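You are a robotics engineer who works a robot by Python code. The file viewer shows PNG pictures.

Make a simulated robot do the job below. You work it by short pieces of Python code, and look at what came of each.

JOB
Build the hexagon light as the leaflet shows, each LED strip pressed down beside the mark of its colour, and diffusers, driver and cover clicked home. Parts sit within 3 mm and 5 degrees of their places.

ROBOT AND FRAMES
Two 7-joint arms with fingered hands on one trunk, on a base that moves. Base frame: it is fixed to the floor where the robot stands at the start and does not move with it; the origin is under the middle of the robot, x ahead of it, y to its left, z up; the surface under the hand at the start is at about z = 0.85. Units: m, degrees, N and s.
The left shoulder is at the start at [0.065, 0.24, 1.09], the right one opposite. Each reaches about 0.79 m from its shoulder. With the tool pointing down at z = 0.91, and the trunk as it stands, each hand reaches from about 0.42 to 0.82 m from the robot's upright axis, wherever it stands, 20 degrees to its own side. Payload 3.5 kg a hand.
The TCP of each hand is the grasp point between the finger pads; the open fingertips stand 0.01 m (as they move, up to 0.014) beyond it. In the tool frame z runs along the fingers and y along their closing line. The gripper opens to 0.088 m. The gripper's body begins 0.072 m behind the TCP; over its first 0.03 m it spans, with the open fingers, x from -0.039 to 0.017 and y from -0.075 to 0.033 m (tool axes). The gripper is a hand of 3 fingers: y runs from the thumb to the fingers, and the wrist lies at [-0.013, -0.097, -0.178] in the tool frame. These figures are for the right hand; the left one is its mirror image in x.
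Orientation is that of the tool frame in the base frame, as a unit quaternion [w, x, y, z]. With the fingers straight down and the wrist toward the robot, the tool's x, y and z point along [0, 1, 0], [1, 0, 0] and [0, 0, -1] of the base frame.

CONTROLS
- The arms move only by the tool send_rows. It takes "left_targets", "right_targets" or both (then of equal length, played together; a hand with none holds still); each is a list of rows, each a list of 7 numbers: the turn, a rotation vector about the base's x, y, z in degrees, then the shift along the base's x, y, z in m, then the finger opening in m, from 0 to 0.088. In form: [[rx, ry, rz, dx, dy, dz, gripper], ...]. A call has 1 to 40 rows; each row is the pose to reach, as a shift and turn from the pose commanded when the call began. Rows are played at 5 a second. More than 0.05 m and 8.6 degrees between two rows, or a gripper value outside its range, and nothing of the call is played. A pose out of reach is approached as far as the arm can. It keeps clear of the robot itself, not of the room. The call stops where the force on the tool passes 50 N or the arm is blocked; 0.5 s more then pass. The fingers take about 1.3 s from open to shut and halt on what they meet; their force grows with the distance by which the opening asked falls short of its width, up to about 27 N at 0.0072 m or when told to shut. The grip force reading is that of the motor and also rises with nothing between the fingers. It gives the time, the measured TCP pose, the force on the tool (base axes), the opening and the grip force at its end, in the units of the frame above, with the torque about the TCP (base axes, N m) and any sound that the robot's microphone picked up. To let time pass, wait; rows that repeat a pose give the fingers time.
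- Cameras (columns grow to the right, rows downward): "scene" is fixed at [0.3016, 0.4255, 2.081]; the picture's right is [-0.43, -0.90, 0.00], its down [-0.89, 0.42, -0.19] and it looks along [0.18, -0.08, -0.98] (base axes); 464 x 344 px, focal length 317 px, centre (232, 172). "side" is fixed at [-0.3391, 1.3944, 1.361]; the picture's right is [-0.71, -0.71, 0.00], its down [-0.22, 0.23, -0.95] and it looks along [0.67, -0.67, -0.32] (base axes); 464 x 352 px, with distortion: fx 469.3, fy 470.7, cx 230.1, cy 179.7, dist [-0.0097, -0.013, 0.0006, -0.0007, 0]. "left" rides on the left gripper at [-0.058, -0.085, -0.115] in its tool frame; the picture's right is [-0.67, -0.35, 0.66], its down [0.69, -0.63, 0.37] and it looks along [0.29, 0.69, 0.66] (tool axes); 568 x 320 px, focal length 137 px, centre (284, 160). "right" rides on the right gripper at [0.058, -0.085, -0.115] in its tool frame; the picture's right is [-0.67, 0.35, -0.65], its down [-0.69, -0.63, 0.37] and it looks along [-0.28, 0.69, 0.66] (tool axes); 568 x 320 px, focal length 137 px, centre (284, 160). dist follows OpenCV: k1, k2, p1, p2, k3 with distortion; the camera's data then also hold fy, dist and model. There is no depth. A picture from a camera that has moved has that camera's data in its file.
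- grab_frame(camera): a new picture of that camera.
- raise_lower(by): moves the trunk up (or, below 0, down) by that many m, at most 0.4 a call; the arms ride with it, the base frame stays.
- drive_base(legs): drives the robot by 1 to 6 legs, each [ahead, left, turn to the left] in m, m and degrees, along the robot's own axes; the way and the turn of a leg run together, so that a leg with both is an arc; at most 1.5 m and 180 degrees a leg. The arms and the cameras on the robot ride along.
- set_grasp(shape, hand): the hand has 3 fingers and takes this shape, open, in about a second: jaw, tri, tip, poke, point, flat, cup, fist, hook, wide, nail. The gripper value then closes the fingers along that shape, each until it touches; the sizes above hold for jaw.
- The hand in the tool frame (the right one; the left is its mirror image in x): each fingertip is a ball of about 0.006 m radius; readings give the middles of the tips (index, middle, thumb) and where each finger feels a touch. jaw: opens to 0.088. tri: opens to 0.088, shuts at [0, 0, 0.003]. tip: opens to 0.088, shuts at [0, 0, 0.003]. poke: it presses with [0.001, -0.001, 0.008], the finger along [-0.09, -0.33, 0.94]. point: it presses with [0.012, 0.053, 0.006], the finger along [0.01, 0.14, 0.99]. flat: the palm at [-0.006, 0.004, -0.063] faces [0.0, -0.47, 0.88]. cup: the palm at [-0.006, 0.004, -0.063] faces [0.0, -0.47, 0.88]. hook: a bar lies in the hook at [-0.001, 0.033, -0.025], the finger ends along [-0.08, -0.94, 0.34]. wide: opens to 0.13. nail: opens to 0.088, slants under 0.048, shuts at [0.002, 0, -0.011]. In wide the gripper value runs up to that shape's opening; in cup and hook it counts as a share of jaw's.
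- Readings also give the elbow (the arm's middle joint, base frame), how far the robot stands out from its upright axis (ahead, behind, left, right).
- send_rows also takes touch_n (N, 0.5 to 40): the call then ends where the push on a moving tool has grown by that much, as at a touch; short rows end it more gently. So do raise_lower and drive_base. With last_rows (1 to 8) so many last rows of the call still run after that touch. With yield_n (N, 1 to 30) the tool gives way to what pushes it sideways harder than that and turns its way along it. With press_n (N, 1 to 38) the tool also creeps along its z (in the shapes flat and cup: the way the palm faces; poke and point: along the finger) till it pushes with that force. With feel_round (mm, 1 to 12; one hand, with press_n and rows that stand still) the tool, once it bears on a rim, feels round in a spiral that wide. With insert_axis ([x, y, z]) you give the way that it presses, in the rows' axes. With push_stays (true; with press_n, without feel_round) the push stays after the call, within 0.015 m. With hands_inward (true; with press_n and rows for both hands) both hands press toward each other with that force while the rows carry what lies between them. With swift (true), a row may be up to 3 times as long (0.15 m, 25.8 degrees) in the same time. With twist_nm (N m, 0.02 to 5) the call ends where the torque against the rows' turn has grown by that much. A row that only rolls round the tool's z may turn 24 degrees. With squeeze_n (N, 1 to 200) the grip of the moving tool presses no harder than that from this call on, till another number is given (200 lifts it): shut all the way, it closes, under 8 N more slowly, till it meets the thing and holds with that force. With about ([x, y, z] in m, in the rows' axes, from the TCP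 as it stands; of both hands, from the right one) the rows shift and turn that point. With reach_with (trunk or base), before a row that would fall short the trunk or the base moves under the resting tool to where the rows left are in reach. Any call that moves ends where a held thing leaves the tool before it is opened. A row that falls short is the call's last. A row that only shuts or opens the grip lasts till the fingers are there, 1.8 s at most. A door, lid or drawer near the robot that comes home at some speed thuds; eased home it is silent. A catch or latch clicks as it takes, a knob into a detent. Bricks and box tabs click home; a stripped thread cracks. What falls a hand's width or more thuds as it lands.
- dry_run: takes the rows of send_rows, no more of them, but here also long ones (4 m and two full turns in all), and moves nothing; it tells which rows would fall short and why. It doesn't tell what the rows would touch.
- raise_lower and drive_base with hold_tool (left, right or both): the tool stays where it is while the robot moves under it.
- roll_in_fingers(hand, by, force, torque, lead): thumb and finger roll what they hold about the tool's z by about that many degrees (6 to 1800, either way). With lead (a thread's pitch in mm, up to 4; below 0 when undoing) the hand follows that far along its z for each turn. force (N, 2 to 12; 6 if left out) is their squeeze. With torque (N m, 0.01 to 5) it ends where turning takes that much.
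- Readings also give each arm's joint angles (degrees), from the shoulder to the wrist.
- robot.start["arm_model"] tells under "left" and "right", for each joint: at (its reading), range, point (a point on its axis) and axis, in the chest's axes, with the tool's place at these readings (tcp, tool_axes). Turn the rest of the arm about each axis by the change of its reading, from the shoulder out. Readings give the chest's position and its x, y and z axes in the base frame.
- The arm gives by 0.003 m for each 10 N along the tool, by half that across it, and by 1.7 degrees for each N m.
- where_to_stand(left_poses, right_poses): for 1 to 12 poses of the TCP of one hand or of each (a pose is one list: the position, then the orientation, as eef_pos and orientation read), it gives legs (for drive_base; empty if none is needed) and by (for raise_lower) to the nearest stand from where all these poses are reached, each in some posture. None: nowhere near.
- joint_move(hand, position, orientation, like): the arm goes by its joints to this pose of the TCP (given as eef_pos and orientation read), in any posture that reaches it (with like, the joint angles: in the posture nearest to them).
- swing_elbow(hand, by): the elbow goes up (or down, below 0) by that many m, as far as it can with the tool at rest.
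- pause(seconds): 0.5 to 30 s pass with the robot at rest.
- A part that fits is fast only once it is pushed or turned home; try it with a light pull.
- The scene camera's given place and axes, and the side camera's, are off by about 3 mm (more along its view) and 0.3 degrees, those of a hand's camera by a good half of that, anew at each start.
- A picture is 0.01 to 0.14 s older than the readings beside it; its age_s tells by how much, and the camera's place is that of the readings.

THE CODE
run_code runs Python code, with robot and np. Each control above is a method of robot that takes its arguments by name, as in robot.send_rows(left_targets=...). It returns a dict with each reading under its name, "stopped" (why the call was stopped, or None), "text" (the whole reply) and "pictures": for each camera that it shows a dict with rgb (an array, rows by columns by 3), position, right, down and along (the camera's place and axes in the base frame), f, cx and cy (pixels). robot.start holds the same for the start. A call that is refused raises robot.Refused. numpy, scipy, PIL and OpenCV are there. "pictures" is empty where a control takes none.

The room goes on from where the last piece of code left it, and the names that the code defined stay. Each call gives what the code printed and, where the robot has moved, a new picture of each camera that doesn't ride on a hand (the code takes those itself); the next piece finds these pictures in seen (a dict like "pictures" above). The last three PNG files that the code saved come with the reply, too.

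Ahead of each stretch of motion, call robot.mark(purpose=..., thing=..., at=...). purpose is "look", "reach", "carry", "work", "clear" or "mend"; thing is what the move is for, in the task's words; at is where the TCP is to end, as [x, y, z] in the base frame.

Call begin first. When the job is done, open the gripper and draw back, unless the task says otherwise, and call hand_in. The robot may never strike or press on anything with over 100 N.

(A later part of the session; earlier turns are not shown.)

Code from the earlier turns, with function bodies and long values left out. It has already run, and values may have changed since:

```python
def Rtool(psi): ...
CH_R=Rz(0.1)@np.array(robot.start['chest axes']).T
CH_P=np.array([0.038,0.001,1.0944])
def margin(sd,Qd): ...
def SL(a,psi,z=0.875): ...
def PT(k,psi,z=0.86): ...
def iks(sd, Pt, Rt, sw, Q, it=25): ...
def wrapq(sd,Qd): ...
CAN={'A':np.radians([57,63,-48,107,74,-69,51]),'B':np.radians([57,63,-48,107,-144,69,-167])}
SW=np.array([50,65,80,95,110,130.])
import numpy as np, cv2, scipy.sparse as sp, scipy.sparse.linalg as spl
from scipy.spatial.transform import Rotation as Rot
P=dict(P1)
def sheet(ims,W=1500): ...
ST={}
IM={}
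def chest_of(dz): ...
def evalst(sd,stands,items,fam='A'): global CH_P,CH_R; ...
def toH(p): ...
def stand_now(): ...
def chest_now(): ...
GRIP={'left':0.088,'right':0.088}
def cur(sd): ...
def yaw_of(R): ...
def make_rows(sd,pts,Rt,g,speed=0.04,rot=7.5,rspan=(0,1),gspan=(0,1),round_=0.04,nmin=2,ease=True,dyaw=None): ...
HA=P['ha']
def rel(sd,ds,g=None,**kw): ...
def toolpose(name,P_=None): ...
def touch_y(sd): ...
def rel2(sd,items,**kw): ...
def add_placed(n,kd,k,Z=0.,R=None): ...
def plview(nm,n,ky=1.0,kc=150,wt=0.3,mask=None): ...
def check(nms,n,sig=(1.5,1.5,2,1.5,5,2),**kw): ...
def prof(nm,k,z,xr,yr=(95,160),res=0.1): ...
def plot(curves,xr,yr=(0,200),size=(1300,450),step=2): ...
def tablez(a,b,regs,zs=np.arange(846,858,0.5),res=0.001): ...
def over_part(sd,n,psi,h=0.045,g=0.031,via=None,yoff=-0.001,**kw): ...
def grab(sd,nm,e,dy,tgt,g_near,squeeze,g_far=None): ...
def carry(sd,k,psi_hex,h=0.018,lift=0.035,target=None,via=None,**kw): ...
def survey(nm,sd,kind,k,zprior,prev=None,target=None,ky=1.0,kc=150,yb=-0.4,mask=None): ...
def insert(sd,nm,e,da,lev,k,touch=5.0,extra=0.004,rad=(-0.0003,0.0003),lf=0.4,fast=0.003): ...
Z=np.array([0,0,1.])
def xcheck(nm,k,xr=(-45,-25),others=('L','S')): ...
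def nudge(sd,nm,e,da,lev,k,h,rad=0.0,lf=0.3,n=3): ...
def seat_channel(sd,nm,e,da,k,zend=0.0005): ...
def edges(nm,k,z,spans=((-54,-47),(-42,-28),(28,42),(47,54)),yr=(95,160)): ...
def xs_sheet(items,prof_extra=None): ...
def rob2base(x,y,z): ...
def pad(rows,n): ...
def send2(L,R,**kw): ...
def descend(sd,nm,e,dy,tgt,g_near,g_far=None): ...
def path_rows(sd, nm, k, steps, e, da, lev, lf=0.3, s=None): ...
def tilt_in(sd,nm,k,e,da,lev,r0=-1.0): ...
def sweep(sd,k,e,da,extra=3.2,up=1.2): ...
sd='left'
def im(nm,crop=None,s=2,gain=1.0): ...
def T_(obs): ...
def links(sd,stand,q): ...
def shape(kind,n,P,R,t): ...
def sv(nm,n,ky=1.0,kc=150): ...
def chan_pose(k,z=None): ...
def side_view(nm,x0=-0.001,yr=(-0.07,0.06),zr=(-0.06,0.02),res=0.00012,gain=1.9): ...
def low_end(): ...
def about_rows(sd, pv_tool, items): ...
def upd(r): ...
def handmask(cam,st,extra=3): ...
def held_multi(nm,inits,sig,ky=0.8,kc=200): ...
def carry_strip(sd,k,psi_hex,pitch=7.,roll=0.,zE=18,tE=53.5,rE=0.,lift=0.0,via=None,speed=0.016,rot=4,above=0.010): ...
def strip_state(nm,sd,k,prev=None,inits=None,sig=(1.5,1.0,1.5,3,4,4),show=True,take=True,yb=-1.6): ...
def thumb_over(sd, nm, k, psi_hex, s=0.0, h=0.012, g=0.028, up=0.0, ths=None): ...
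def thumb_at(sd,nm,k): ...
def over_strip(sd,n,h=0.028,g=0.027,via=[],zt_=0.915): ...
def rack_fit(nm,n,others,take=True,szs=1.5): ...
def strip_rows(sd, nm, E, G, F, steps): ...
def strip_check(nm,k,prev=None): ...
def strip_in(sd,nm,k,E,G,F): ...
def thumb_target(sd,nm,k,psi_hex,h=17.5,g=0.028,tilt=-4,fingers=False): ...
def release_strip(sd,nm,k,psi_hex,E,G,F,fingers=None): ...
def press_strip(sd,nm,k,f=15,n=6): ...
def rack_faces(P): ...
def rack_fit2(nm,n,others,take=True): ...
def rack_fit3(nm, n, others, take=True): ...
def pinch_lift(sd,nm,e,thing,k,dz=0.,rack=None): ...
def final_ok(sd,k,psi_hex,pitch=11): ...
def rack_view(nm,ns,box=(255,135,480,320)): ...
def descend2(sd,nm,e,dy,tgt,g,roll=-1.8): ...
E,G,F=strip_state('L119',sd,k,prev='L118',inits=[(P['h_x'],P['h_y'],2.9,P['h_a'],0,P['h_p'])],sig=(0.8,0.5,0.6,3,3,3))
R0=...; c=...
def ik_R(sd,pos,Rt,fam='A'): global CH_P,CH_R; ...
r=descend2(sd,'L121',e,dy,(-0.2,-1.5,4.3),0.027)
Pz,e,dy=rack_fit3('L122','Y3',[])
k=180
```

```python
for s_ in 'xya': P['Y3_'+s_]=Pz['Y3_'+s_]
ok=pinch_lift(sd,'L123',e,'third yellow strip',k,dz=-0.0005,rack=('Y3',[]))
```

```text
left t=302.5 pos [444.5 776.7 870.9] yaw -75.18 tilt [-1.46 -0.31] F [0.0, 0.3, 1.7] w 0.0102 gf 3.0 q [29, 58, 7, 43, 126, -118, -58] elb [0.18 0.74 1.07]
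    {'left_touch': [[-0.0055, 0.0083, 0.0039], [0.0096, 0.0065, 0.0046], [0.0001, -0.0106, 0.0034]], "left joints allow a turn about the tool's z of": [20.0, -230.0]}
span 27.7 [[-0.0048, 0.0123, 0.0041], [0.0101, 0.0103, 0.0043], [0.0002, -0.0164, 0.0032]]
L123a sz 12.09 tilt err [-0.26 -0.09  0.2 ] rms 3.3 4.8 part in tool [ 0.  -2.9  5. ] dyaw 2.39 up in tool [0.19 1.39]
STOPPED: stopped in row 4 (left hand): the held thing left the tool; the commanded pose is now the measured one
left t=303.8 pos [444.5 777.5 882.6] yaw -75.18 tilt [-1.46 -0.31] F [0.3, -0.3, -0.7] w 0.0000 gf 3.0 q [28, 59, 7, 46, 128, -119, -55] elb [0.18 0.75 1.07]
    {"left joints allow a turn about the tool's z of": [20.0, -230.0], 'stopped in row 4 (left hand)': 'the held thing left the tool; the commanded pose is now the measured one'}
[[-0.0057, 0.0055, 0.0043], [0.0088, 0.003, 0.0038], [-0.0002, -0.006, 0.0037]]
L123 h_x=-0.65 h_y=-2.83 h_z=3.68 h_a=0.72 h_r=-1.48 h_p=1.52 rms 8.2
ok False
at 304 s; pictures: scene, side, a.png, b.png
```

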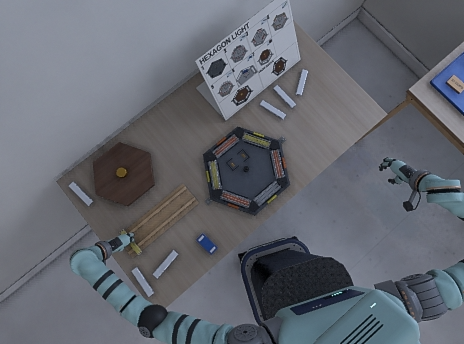

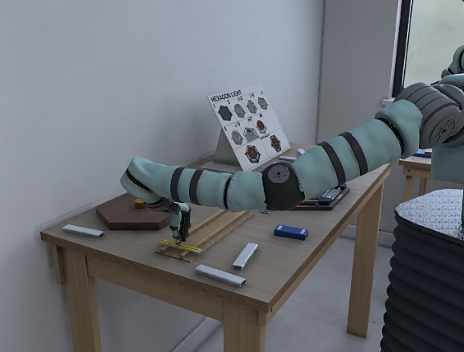

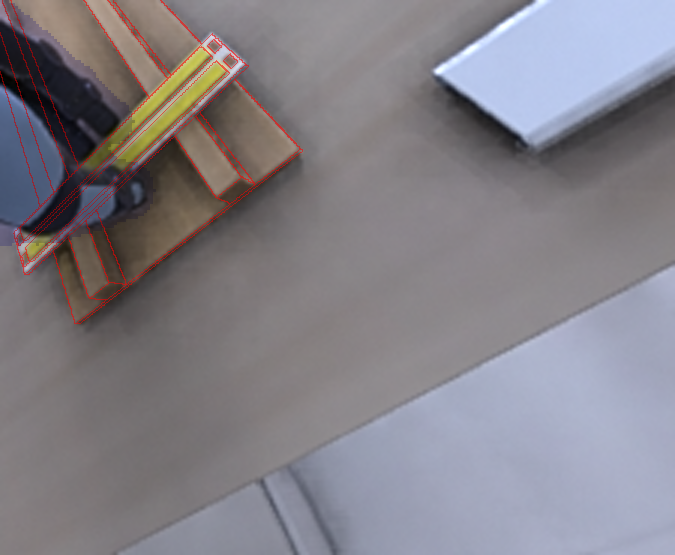

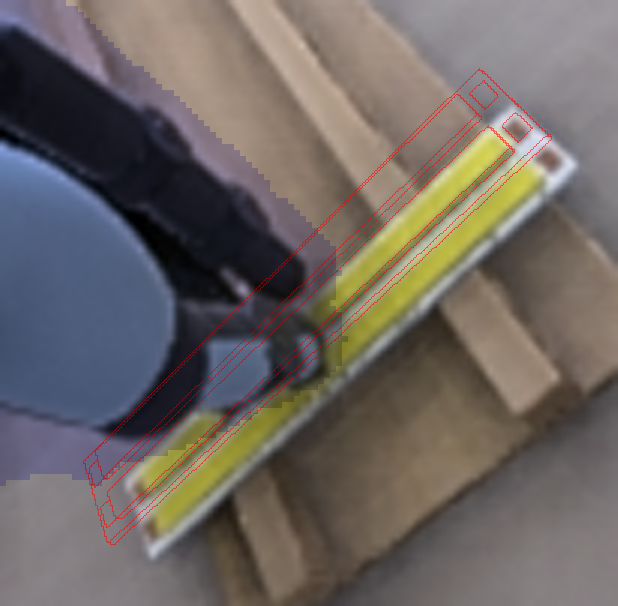

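```python
robot.mark(purpose='mend',thing='third yellow strip',at=[P['Y3_x']*1e-3,P['Y3_y']*1e-3,0.870])
P['Y3_a']+=1
Pz,e,dy=rack_fit3('L123','Y3',[],take=False)
for s_ in 'xya': P['Y3_'+s_]=Pz['Y3_'+s_]
t,R=toolpose('L123'); R0=Rtool(yaw_of(R)+dy); Rn=Rot.from_rotvec(R0[:,0]*np.radians(-1.6)).as_matrix()@R0
rv=np.degrees(Rot.from_matrix(Rn@R.T).as_rotvec()); d=R@e-Rn@(np.array([-0.2,-1.8,4.1])*1e-3); print(np.round(d*1000,1))
g=0.029
r=rel2(sd,[(rv*0,Z*0,g),(rv,d*[1,1,0.3],g),(rv,d*[1,1,0.8],g),(rv,d,g),(rv,d,g),(rv,d,g)])
Pz,e,dy=rack_fit3('L124','Y3',[])
print(ST['left_fingertips'],ST.get('left_touch'))
```

```text
L123 sz 10.83 tilt err [-0.02 -0.1   0.05] rms 3.3 4.3 part in tool [ 0.  -4.1 17.2] dyaw 2.31 up in tool [0.07 1.58]
[ -0.2   2.  -13.2]
left t=306.0 pos [446.1 778.4 870.7] yaw -72.86 tilt [-1.47 -0.22] F [-0.8, 0.0, 0.6] w 0.0286 gf 0.0 q [27, 58, 7, 45, 125, -116, -56] elb [0.17 0.74 1.07]
    {'left_mean force': [0.22, -0.14, -0.25], 'right_mean force': [0.0, -0.46, -0.46], "left joints allow a turn about the tool's z of": [20.0, -230.0]}
L124 sz 12.37 tilt err [-0.18  0.01 -0.1 ] rms 3.7 4.2 part in tool [-0.7 -2.5  4.6] dyaw 0.05 up in tool [-0.13  1.45]
[[-0.005, 0.0196, 0.0038], [0.0086, 0.0213, 0.0031], [-0.0001, -0.0211, 0.0021]] None
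at 306 s; pictures: scene, side, a.png
```

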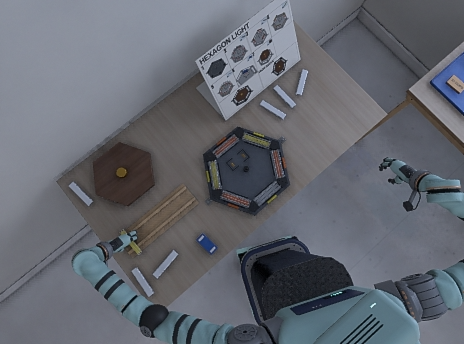

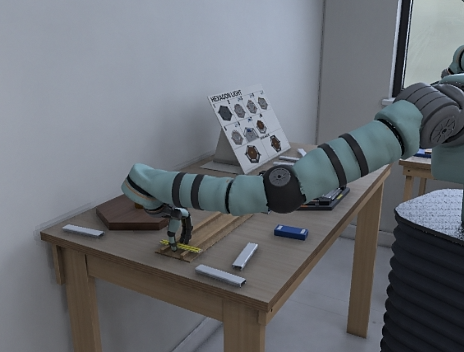

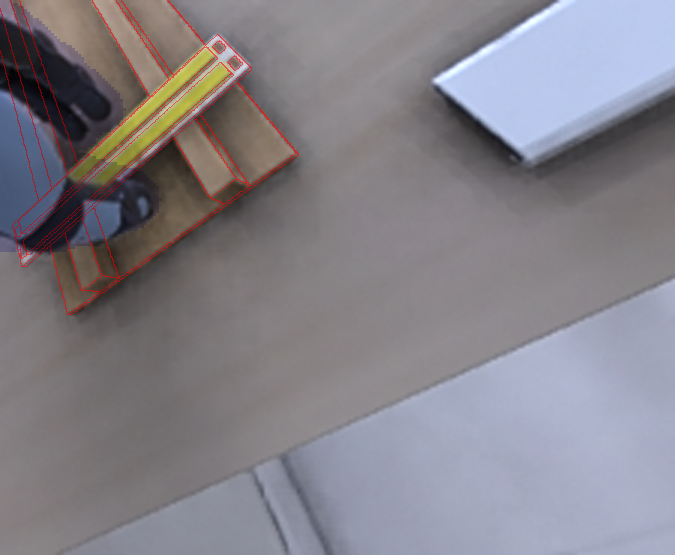

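```python
r=rel(sd,[-Z*0.0007,-Z*0.0006])
Pz,e,dy=rack_fit3('L125','Y3',[])
def hz(nm,ymid):
    v=held_multi(nm,[(-0.3,ymid-1.8,2.6,0,1,0)],(1.5,0.15,3.0,3,2,2))
for nm in ('L111a','L117a','L123a','L60'):
    st=IM[nm]['st']; T=np.array(st['left_touch']); F_=np.array(st['left_fingertips'])
    ym=(((T[0,1]*2+T[1,1])/3+T[2,1])/2+((F_[0,1]*2+F_[1,1])/3+F_[2,1])/2)/2*1000; print('mid %.2f'%ym,end=' '); hz(nm,ym)
```

```text
left t=306.5 pos [444.7 778.4 869.7] yaw -72.86 tilt [-1.47 -0.22] F [0.1, 0.5, -0.9] w 0.0286 gf 0.0 q [27, 58, 7, 44, 125, -116, -57] elb [0.18 0.74 1.07]
    {"left joints allow a turn about the tool's z of": [20.0, -230.0]}
L125 sz 11.95 tilt err [-0.06  0.03  0.01] rms 3.4 4.1 part in tool [-0.9 -2.1  4.1] dyaw 0.02 up in tool [-0.13  1.42]
mid -0.31 L111a h_x=-1.20 h_y=-2.10 h_z=2.27 h_a=-1.26 h_r=0.81 h_p=0.01 rms 4.4
mid -0.68 L117a h_x=-0.23 h_y=-2.47 h_z=3.28 h_a=0.20 h_r=0.80 h_p=-0.02 rms 4.1
mid -1.92 L123a h_x=-0.10 h_y=-3.73 h_z=3.62 h_a=1.76 h_r=0.15 h_p=0.93 rms 4.7
mid 0.13 L60 h_x=-3.42 h_y=-1.70 h_z=3.62 h_a=2.84 h_r=0.49 h_p=1.44 rms 5.6
at 307 s; pictures: scene, side, a.png
```

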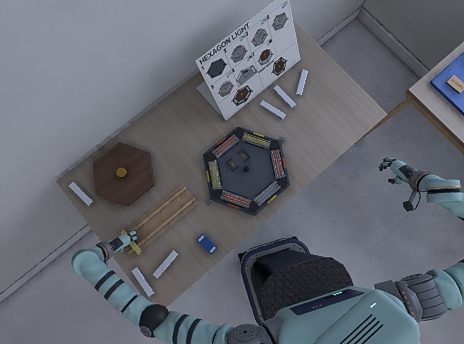

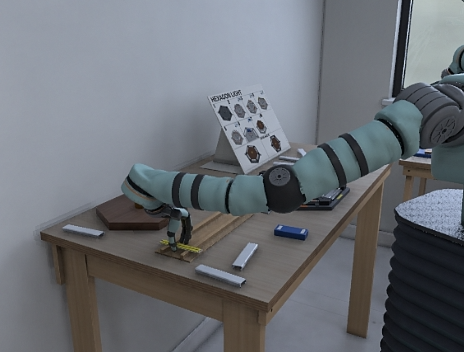

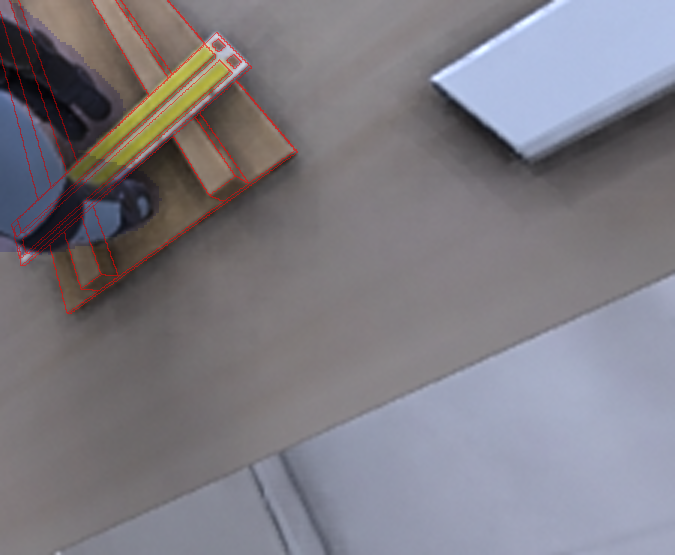

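```python
for s_ in 'xya': P['Y3_'+s_]=Pz['Y3_'+s_]
ok=pinch_lift(sd,'L126',e,'third yellow strip',k,rack=('Y3',[]))
```

```text
left t=307.8 pos [444.8 778.5 869.7] yaw -72.86 tilt [-1.47 -0.22] F [0.0, 0.2, -0.6] w 0.0149 gf 3.5 q [27, 58, 7, 44, 125, -116, -57] elb [0.18 0.74 1.07]
    {'left_mean force': [0.07, 0.09, -0.08], 'left_touch': [[-0.0044, 0.0071, 0.0042], [0.0089, 0.008, 0.003], [0.0, -0.0114, 0.0025]], 'right_mean force': [-0.26, -0.17, 0.09], "left joints allow a turn about the tool's z of": [20.0, -230.0]}
span 26.4 [[-0.0047, 0.0119, 0.0039], [0.0097, 0.0122, 0.0027], [-0.0005, -0.0143, 0.0016]]
L126a sz 11.94 tilt err [-0.11 -0.04 -0.07] rms 3.7 4.6 part in tool [-0.7 -2.4  4.2] dyaw -2.87 up in tool [-0.12  1.45]
left t=309.0 pos [444.6 779.5 887.5] yaw -72.86 tilt [-1.36 -0.2 ] F [-1.0, 0.3, 0.0] w 0.0144 gf 3.3 q [27, 60, 7, 47, 127, -117, -53] elb [0.17 0.75 1.07]
    {'left_touch': [[-0.0054, 0.0063, 0.0039], [0.0094, 0.008, 0.0026], [-0.0001, -0.0114, 0.0029]], "left joints allow a turn about the tool's z of": [20.0, -230.0]}
[[-0.005, 0.0115, 0.0039], [0.0097, 0.0122, 0.0027], [0.0002, -0.0165, 0.0018]]
L126 h_x=-1.00 h_y=-3.84 h_z=2.78 h_a=-2.64 h_r=0.92 h_p=-0.87 rms 3.5
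ok True
at 309 s; pictures: scene, side, a.png, b.png
```

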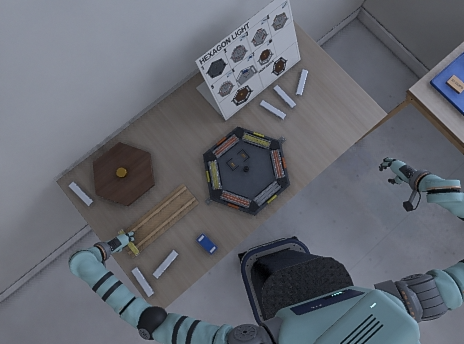

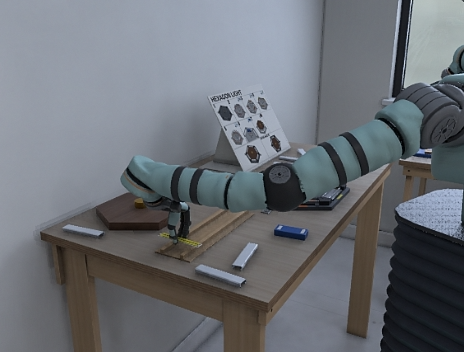

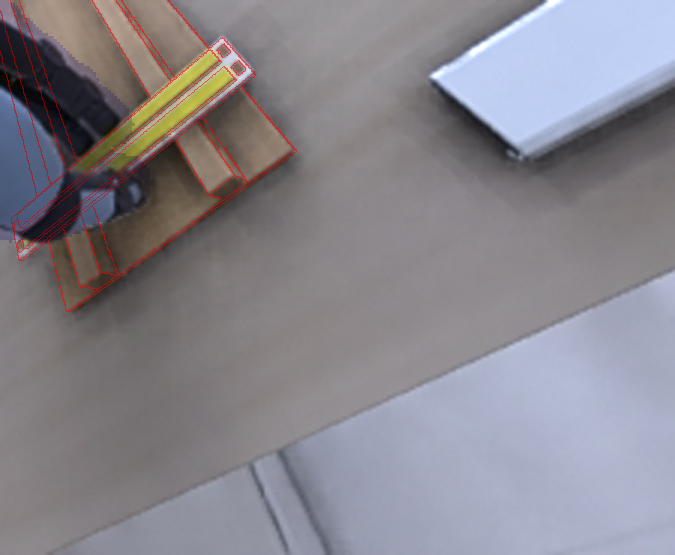

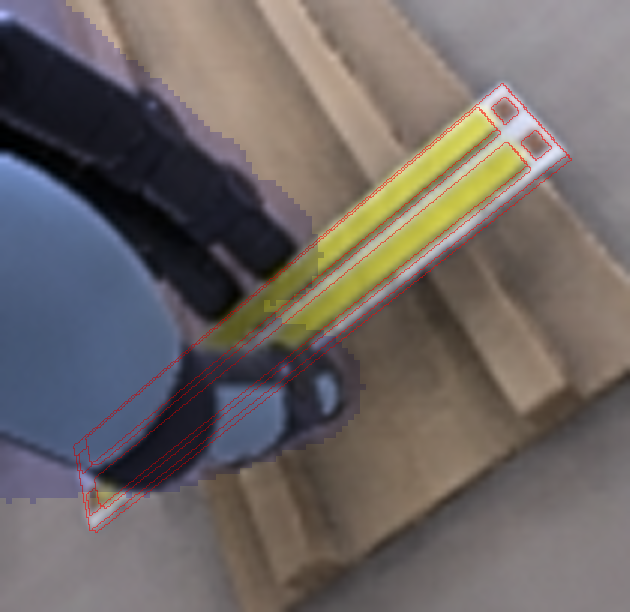

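```python
r=carry_strip(sd,k,0,pitch=10.0,roll=9,zE=16.5,tE=53,rE=1.,lift=0.019,speed=0.026,rot=5,above=0.012)
if not r['stopped']: E,G,F=strip_state('L127',sd,k,inits=[(P['h_x'],touch_y(sd)-1.4,2.7,P['h_a'],0,P['h_p'])],sig=(0.8,0.5,0.6,3,3,3))
```

```text
high end above low end by 19.5 mm
left t=315.0 pos [391.  240.2 894.2] yaw 19.17 tilt [ 6.58 11.24] F [-0.1, 0.3, -0.2] w 0.0143 gf 2.8 q [65, 18, -63, 94, 95, -148, 157] elb [0.3  0.48 1.06]
    {'left_touch': [[-0.0046, 0.0076, 0.0034], [0.0092, 0.0081, 0.0028], [-0.0002, -0.0112, 0.0032]], "left joints allow a turn about the tool's z of": [190.0, -10.0]}
L127 h_x=-1.15 h_y=-3.96 h_z=2.85 h_a=-2.84 h_r=-1.22 h_p=-0.85 rms 5.1
L127 cam err [-1.37  1.26 -0.14 -0.1  -0.09  0.  ] rms 2.9 tool [388.5 241.7 895.8]
low end (r,t,z) [ 2.1 50.9 17.7]  high end [  1.6 -59.8  38.2] outer edge higher by 2.4  tool [-2.4 -5.4 30.4] thumb side r sign 1
at 315 s; pictures: scene, side, a.png
```

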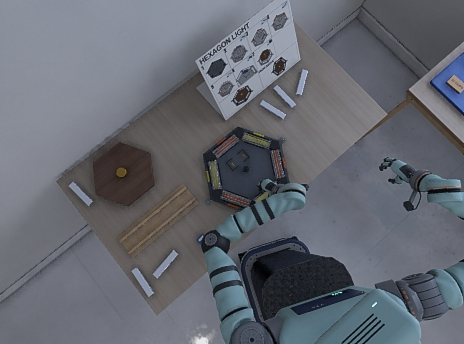

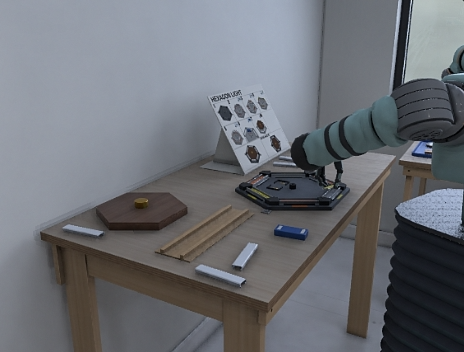

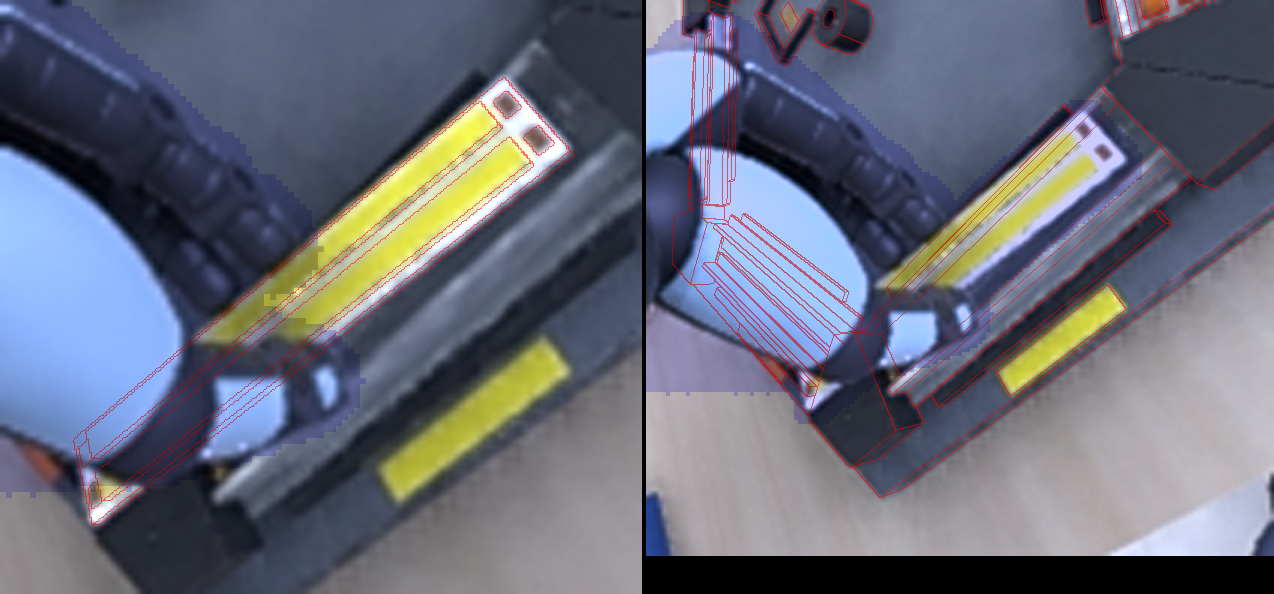

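```python
r=strip_in(sd,'L127',k,E,G,F)
E,G,F=strip_state('L128',sd,k,prev='L127',inits=[(P['h_x'],P['h_y'],2.8,P['h_a'],0,P['h_p'])],sig=(0.8,0.5,0.6,3,3,3))
```

```text
sigma 1.0 planned high end [  0.  -54.2  25.5] roll left -0.02
left t=316.9 pos [392.7 235.1 882.2] yaw 18.03 tilt [8.94 3.72] F [-0.4, -0.4, -0.4] w 0.0139 gf 3.0 q [69, 18, -73, 93, 89, -142, 159] elb [0.31 0.48 1.08]
    {'left_touch': [[-0.0047, 0.0064, 0.0036], [0.0088, 0.0082, 0.0033], [-0.0004, -0.0115, 0.0029]], "left joints allow a turn about the tool's z of": [210.0, -10.0]}
L128 h_x=-0.96 h_y=-4.13 h_z=2.99 h_a=-3.51 h_r=-0.49 h_p=-0.82 rms 5.2
L128 cam err [-2.24  1.9   1.11 -0.25 -0.03  0.01] rms 2.6 tool [391.7 237.  882.5]
low end (r,t,z) [ 0.5 56.   3.6]  high end [ -0.7 -54.8  24.4] outer edge higher by 0.3  tool [-4.2 -0.1 17. ] thumb side r sign 1
at 317 s; pictures: scene, side, a.png
```

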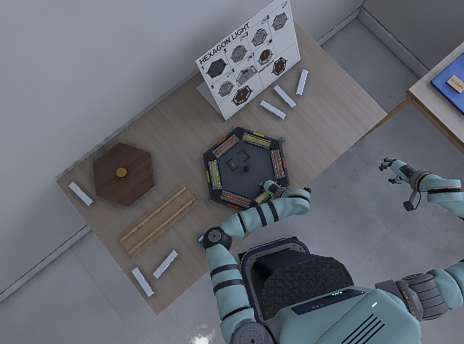

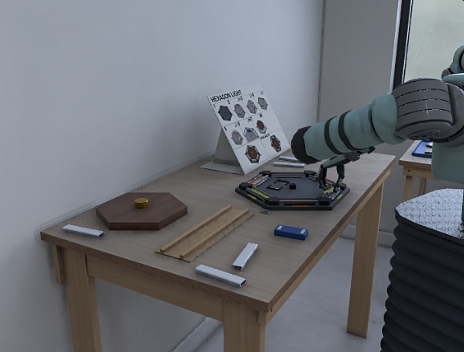

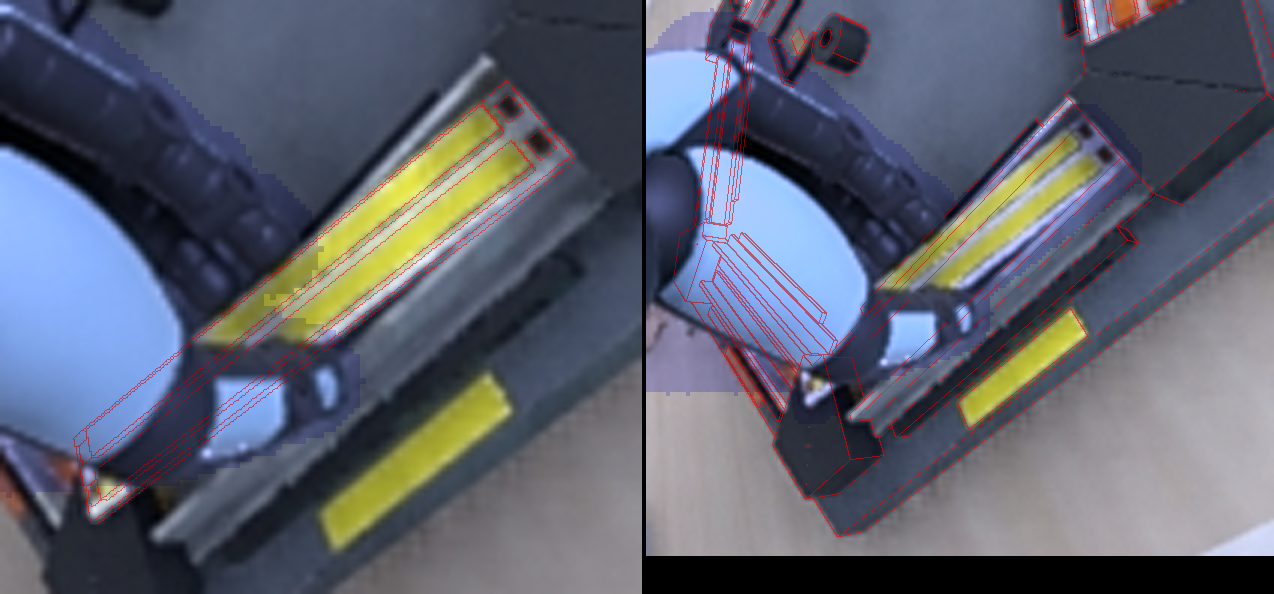

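```python
robot.mark(purpose='work',thing='third yellow strip',at=[*chan_pose(k)[0][:2],0.878])
r=release_strip(sd,'L128',k,0,E,G,F)
Ph=strip_check('L129',k,prev='L128')
```

```text
thumb
left t=319.5 pos [411.6 240.5 884.4] yaw 14.79 tilt [ 1.23 -3.84] F [-0.1, 0.8, 0.2] w 0.0278 gf 0.0 q [65, 24, -72, 101, 71, -129, 152] elb [0.3  0.51 1.06]
    {"left joints allow a turn about the tool's z of": [90.0, -10.0]}
L129 cam err [-2.2  -0.02  0.86  0.03 -0.06 -0.03] rms 2.9 tool [409.2 241.8 885. ]
s180_x=0.13(0.48)  s180_y=-0.42(0.24)  s180_z=0.33(0.77)  s180_a=-0.18(0.51)  s180_r=-0.48(1.35)  s180_p=0.59(0.83)
rms 5.0 tips [array([-40.7,   6.4,  20. ]), array([-40.8,  -6.8,  20.1]), array([ 0. ,  0.7, 16.6])]
at 320 s; pictures: scene, side, a.png
```

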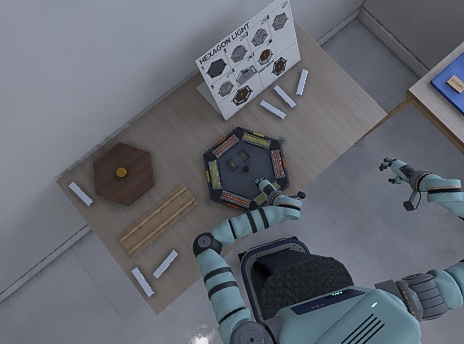

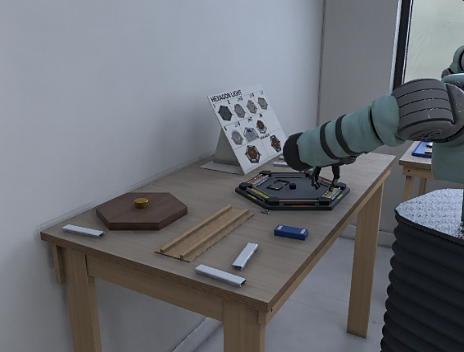

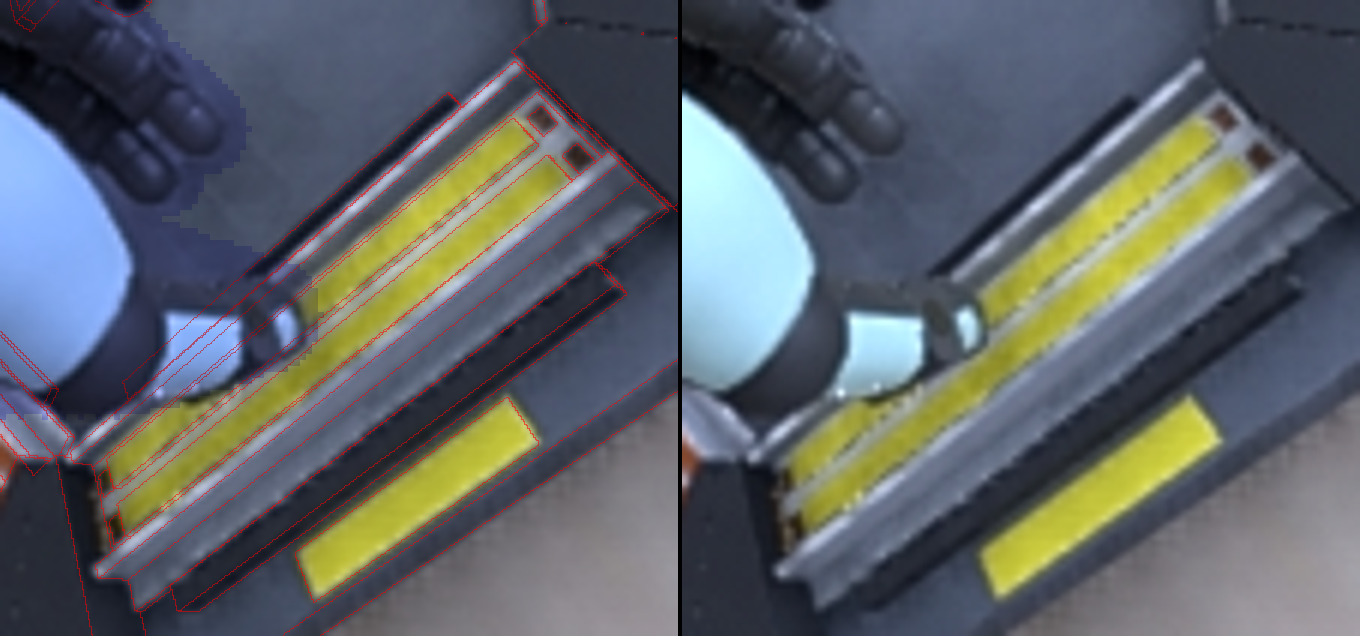

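```python
r=press_strip(sd,'L129',k)
print('heard' ,r.get('heard'))
sheet([im('L122',(380,120,568,250),4,1.3),im('L57',(330,205,510,320),4,1.3)],1500).save('a.png')
sheet([im('L39',(235,125,325,245),6,1.3),im('L40',(215,110,305,245),6,1.3)],1500).save('b.png')
```

```text
left t=320.2 pos [410.6 239.9 880.3] yaw 14.72 tilt [ 1.07 -3.87] F [0.7, -0.3, 0.5] w 0.0278 gf 0.0 q [65, 24, -72, 101, 70, -129, 152] elb [0.3  0.51 1.07]
    {"left joints allow a turn about the tool's z of": [90.0, -10.0]}
left t=321.6 pos [410.7 239.4 877.5] yaw 14.80 tilt [ 0.87 -3.56] F [-1.0, 0.0, 14.8] w 0.0289 gf 0.0 q [65, 23, -72, 100, 69, -127, 151] elb [0.3  0.51 1.07]
    {'left_mean force': [-1.43, -0.13, 12.28], 'left_touch': [None, None, [-0.003, -0.0226, 0.0103]], 'right_mean force': [-0.04, 0.03, 0.02], "left joints allow a turn about the tool's z of": [90.0, -20.0], 'heard': 'snap'}
heard snap
at 322 s; pictures: scene, side, a.png, b.png
```

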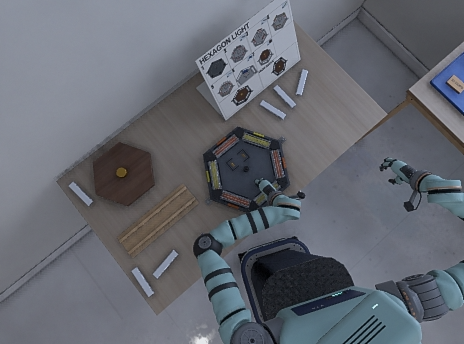

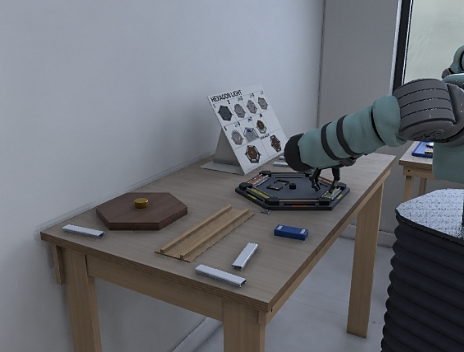

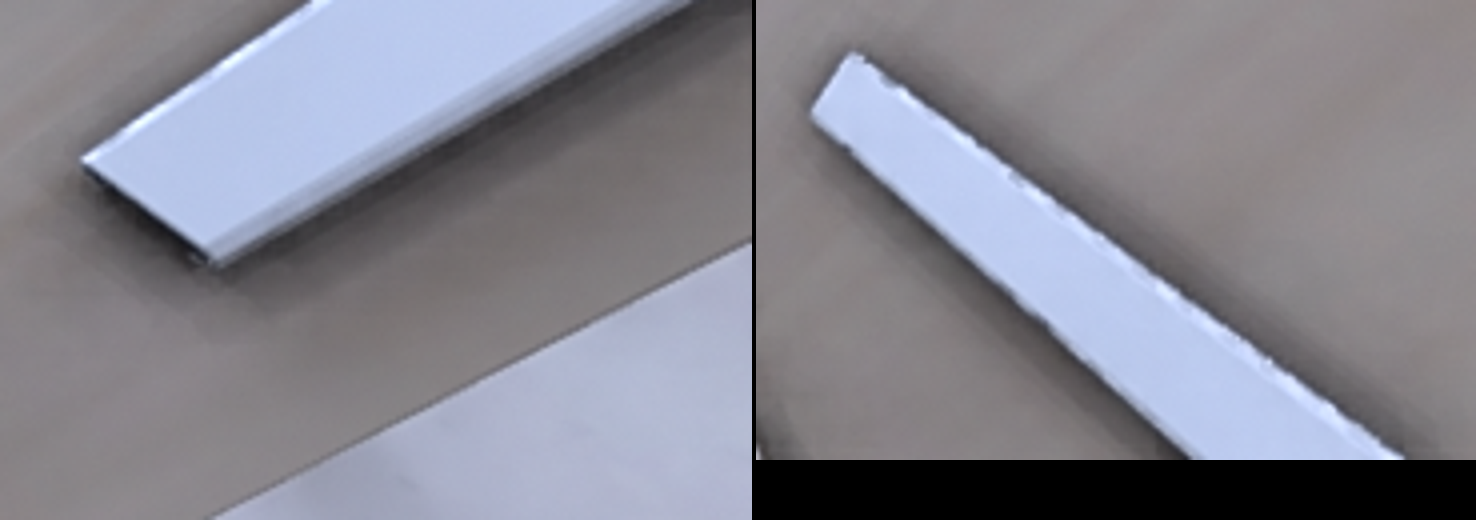

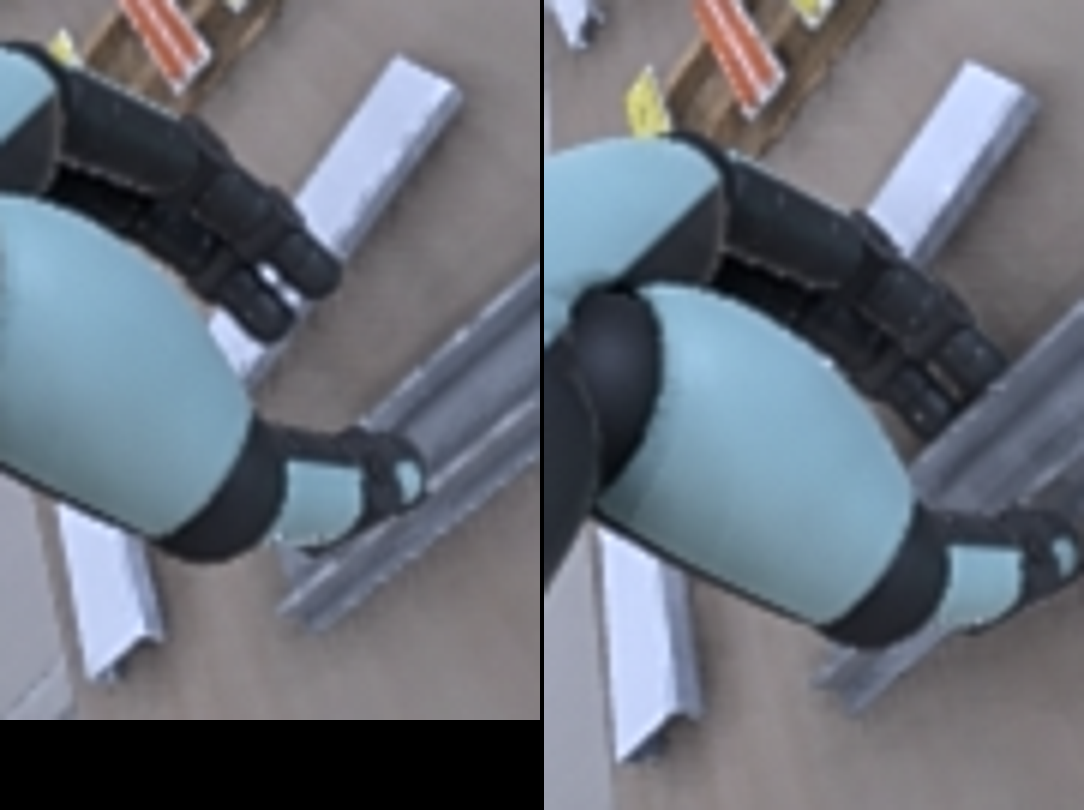

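```python
def table(sd_,stands,names,items):
    mg,Q,sw=evalst(sd_,stands,items); return mg
A=[tuple(float(x) for x in stand_now())]
slots=[(0,0),(60,-120),(60,60),(120,-60),(180,0),(240,-120),(240,60),(300,-60)]
its=[PT('D4',10),PT('D4',-170),PT('D5',-93),PT('DR',-84)]+[SL(k_,p_,0.88) for k_,p_ in slots]
print('A',np.round(table('left',[(A[0][0],A[0][1],A[0][2],0.096)],None,its)))
# stand for the three on the right, left hand
stands=[(u,v,h,0.096) for u in (-0.45,-0.5) for v in (-0.2,-0.12,-0.04,0.04) for h in (-60,-45,-30,-15)]
its=[PT('D1',-74.6),PT('D2',-89.6),PT('D3',-146.3),PT('D3',33.7)]+[SL(k_,p_,0.88) for k_,p_ in slots]
mg=table('left',stands,None,its); sc=np.minimum(np.minimum(mg[:,0],mg[:,1]),np.maximum(mg[:,2],mg[:,3]))
print(slots)
for i in np.argsort(-sc)[:10]: print(stands[i],np.round(mg[i]))
# right hand
slotsR=[(0,0),(60,60),(120,120),(120,-60),(180,0),(240,60),(300,120),(300,-60)]
stands=[(u,v,h,0.096) for u in (-0.45,-0.5,-0.54) for v in (-0.1,-0.02,0.06,0.16) for h in (-10,5,20)]
its=[PT('D1',105.4),PT('D2',90.4),PT('D3',33.7)]+[SL(k_,p_,0.88) for k_,p_ in slotsR]
mg=table('right',stands,None,its); sc=mg[:,:3].min(1)+0.3*np.sort(mg[:,3:],1)[:,-3]
print(slotsR)
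for i in np.argsort(-sc)[:10]: print(stands[i],np.round(mg[i]))
```

```text
A [[ 21.  16.  30.  31.  35.  34.   1.  44.  19.  31. -35.  23.]]
[(0, 0), (60, -120), (60, 60), (120, -60), (180, 0), (240, -120), (240, 60), (300, -60)]
(-0.45, -0.2, -60, 0.096) [ 44.  62.  40.  -4.  26.  15.  19.  19. -15.  13. -16.  22.]
(-0.45, -0.12, -60, 0.096) [ 50.  72.  29.   4.   1.  19.  -0.  13. -26.  -3.  -6.   0.]
(-0.5, -0.2, -60, 0.096) [ 55.  67.  28.  13.  35.  14.  33.  26. -13.  26.  -5.  36.]
(-0.45, -0.2, -30, 0.096) [ 74.  61. -44.  28.  38.  20.  20.  28. -22.  28.  10.  36.]
(-0.5, -0.2, -45, 0.096) [ 73.  63. -33.  26.  44.  17.  30.  31. -18.  33.   4.  42.]
(-0.45, -0.12, -45, 0.096) [ 65.  68. -35.  24.  26.  23.   1.  12. -27.  17.  10.  25.]
(-0.45, -0.2, -45, 0.096) [ 56.  69.  24.  10.  -0.  17.  23.  28. -23.  19.  -6.  27.]
(-0.45, -0.04, -60, 0.096) [ 60.  70. -32.  21.  19.  27.   4.   2. -19.  12.  12.  20.]
(-0.5, -0.12, -60, 0.096) [ 66.  68. -25.  20.  33.  19.  25.  23. -24.  -3.   3.  31.]
(-0.5, -0.12, -45, 0.096) [ 74.  53. -68. -20.  42.  22.  10.  22. -22.  32.  18.  41.]
[(0, 0), (60, 60), (120, 120), (120, -60), (180, 0), (240, 60), (300, 120), (300, -60)]
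(-0.45, -0.1, 20, 0.096) [44. 47. 70. 53. 54. 50. 19.  2. 14. 46. 16.]
(-0.45, -0.02, 20, 0.096) [39. 42. 65. 58. 66. 58. 29. 10.  9. 39. 13.]
(-0.5, -0.1, 20, 0.096) [41. 40. 64. 57. 51. 47. 15.  4. 28. 44.  7.]
(-0.45, 0.06, 20, 0.096) [34. 33. 48. 55. 58. 51. 35. -6. 11. 32.  8.]
(-0.45, -0.1, 5, 0.096) [ 38.  40.  66.  37.  31.  30. -10.   9.  33.  45.   4.]
(-0.5, -0.02, 20, 0.096) [35. 27. 51. 66. 66. 54. 22.  7. 23. 39.  3.]
(-0.45, -0.02, 5, 0.096) [34. 29. 55. 52. 47. 44. 17.  8. 26. 41.  3.]
(-0.54, -0.1, 20, 0.096) [14. 14. 51. 46. 39. 42. -0. 19. 40. 36.  1.]
(-0.45, 0.06, 5, 0.096) [ 22. -18.  36.  65.  60.  52.  22.   7.  25.  35.  -3.]
(-0.5, 0.06, 20, 0.096) [ 19. -23.  29.  71.  74.  54.  25.   1.  25.  33.  -4.]
at 322 s; pictures: none, as the robot has not moved
```

```python
stands=[(u,v,h,dz) for u in (-0.45,) for v in (0.15,0.22,0.3,0.38,0.46) for h in (-55,-45,-35,-25,-15) for dz in (0.0,0.05,0.096)]
names=['D6/97','D6/-83','D6/-83t','s60/60','s60/-120','s120/-60','s0/0','DR/-84','DR/96','pk/0','CV0','CV-30','CV-60','CV+30','c0','c-30','c-60','c-90']
its=[PT('D6',97.2),PT('D6',-82.8),PT('D6',-82.8,0.90),SL(60,60,0.88),SL(60,-120,0.88),SL(120,-60,0.88),SL(0,0,0.88),PT('DR',-84,0.87),PT('DR',96,0.87),(0.0496,0,0.885,0)]+[PT('CV',p_,0.89) for p_ in (0,-30,-60,30)]+[(0,0,0.905,p_) for p_ in (0,-30,-60,-90)]
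mg=table('left',stands,None,its)
d6=np.maximum(np.minimum(mg[:,0],np.maximum(mg[:,3],mg[:,6])),np.minimum(np.minimum(mg[:,1],mg[:,2]),mg[:,4:7].max(1)))
rest=np.minimum(np.minimum(mg[:,7],mg[:,9]),np.minimum(mg[:,10:14].max(1),mg[:,14:].max(1)))
print(names)
for i in np.argsort(-np.minimum(d6,rest))[:10]: print(stands[i],np.round(mg[i]).astype(int).tolist())
print()
for i in np.argsort(-d6)[:6]: print(stands[i],np.round(mg[i]).astype(int).tolist())
```

```text
['D6/97', 'D6/-83', 'D6/-83t', 's60/60', 's60/-120', 's120/-60', 's0/0', 'DR/-84', 'DR/96', 'pk/0', 'CV0', 'CV-30', 'CV-60', 'CV+30', 'c0', 'c-30', 'c-60', 'c-90']
(-0.45, 0.46, -55, 0.096) [0, -17, 12, 11, 53, 56, -25, 2, 24, 22, 71, 69, 59, 43, 34, 53, 59, 53]
(-0.45, 0.46, -45, 0.05) [1, 10, 18, -18, 49, 59, -37, 0, 14, 0, 70, 69, 59, 41, 22, 43, 51, 46]
(-0.45, 0.38, -55, 0.096) [13, -50, -24, 22, 61, 32, 46, -10, 28, 36, 71, 69, 61, 49, 20, 52, 71, 74]
(-0.45, 0.46, -55, 0.05) [7, 20, 25, 16, 60, 44, 20, -10, 17, 38, 71, 76, 66, 38, 27, 55, 67, 63]
(-0.45, 0.46, -45, 0.0) [3, 27, 29, 15, 56, 50, -20, -10, 6, 26, 66, 76, 66, 33, 35, 49, 56, 56]
(-0.45, 0.3, -55, 0.096) [7, -61, -44, 26, 57, 12, 41, -14, 8, 22, 62, 60, 59, 56, 3, 44, 46, 55]
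(-0.45, 0.38, -45, 0.05) [16, -30, -19, 19, 57, 33, 39, -15, 22, 33, 72, 74, 62, 43, 22, 53, 65, 69]
(-0.45, 0.38, -35, 0.0) [14, -19, 0, 19, 53, 39, 27, -16, 10, 37, 71, 73, 61, 41, 29, 48, 56, 58]
(-0.45, 0.15, -45, 0.0) [-19, -84, -213, 24, 32, -26, 25, -17, -34, 7, 23, 20, 6, 28, 1, 1, 3, 15]
(-0.45, 0.22, -45, 0.05) [0, -89, -83, 30, 45, -6, 34, -20, -11, 10, 69, 68, 56, 61, 1, 28, 27, 37]

(-0.45, 0.46, -55, 0.0) [3, 30, 32, 18, 50, 34, 37, -22, 9, 31, 65, 72, 63, 32, 23, 50, 72, 70]
(-0.45, 0.46, -45, 0.0) [3, 27, 29, 15, 56, 50, -20, -10, 6, 26, 66, 76, 66, 33, 35, 49, 56, 56]
(-0.45, 0.3, -55, 0.05) [25, -42, -54, 31, 49, -1, 33, -24, -5, 10, 62, 60, 62, 51, 2, 37, 35, 44]
(-0.45, 0.22, -55, 0.0) [23, -63, -74, 26, 36, -25, 21, -27, -32, 5, 15, 28, 43, 20, 5, 6, 7, 18]
(-0.45, 0.3, -55, 0.0) [23, -49, -33, 21, 42, -11, 25, -38, -16, 10, 22, 20, 12, 39, 2, 29, 27, 36]
(-0.45, 0.22, -45, 0.0) [22, -58, -58, 25, 38, -17, 26, -30, -23, 10, 28, 28, -6, 58, 2, 19, 19, 29]
at 322 s; pictures: none, as the robot has not moved
```

```python
import inspect
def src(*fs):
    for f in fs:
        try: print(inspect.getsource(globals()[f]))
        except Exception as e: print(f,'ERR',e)
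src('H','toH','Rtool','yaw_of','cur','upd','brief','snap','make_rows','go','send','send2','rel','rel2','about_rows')
```

```text
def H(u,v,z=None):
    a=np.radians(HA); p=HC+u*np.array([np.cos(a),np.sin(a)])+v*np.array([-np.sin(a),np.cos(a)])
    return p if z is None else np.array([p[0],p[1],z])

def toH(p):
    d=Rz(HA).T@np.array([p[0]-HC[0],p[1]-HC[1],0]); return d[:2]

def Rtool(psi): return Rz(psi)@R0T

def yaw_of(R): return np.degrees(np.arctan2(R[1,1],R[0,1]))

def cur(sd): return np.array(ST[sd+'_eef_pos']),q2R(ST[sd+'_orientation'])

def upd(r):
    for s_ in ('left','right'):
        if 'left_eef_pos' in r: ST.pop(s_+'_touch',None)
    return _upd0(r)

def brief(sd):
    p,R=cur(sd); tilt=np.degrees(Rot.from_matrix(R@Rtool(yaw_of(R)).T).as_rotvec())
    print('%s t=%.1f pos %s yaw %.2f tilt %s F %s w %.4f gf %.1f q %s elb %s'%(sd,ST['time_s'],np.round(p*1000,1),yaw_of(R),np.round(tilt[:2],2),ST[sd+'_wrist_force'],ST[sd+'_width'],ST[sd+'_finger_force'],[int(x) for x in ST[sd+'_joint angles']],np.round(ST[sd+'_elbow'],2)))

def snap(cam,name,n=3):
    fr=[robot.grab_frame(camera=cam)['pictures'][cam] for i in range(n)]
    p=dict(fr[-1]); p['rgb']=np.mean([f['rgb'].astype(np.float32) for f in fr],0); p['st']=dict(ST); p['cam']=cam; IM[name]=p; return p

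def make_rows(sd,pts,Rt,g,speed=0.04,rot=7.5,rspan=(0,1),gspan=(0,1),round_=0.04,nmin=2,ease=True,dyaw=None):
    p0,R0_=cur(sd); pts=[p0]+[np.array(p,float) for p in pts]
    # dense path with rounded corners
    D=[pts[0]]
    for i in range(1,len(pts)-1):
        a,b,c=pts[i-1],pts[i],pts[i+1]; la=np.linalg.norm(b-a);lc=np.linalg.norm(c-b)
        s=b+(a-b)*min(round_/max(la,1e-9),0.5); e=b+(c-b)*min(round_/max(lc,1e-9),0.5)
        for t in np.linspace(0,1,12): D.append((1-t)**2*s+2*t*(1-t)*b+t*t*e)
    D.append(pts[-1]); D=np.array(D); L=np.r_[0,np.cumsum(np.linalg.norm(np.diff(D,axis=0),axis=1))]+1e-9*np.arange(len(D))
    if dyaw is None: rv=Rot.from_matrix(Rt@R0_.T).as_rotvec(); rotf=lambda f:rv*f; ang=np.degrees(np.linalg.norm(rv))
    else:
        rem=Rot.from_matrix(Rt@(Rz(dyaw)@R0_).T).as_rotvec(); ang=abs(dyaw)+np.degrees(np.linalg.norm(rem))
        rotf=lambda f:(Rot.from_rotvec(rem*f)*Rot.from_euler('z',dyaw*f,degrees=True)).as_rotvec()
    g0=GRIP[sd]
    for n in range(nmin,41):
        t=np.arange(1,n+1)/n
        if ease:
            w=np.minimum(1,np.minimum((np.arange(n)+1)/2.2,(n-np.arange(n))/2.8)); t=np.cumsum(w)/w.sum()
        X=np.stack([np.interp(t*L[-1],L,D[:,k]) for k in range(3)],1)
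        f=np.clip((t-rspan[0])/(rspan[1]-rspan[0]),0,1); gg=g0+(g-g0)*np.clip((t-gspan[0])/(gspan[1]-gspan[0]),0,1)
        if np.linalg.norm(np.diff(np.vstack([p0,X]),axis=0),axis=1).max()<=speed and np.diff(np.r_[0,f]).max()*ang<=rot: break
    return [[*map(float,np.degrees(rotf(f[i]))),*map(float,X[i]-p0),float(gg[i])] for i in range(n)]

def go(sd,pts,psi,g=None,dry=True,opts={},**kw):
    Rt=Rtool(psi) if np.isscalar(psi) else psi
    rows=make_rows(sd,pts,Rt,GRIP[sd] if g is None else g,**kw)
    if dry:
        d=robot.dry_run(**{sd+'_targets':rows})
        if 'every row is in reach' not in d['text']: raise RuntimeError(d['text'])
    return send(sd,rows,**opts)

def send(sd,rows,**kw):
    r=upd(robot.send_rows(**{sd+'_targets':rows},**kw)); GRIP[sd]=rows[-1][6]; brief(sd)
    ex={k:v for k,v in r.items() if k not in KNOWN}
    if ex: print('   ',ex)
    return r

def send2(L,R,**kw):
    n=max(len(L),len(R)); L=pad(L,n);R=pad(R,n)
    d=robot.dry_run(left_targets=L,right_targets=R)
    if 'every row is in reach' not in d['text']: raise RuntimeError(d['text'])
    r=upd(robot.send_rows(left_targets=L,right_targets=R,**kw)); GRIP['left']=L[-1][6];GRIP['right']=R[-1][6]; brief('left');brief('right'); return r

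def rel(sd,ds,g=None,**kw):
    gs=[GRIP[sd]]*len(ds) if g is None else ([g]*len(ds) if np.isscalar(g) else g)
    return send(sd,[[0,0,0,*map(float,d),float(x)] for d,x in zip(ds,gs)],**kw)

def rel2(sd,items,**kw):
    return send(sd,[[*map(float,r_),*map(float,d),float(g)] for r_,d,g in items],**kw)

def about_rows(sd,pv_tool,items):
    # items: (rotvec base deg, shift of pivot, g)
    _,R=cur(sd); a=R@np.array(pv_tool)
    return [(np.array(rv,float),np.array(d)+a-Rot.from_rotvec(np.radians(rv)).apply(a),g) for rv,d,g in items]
at 322 s; pictures: none, as the robot has not moved
```

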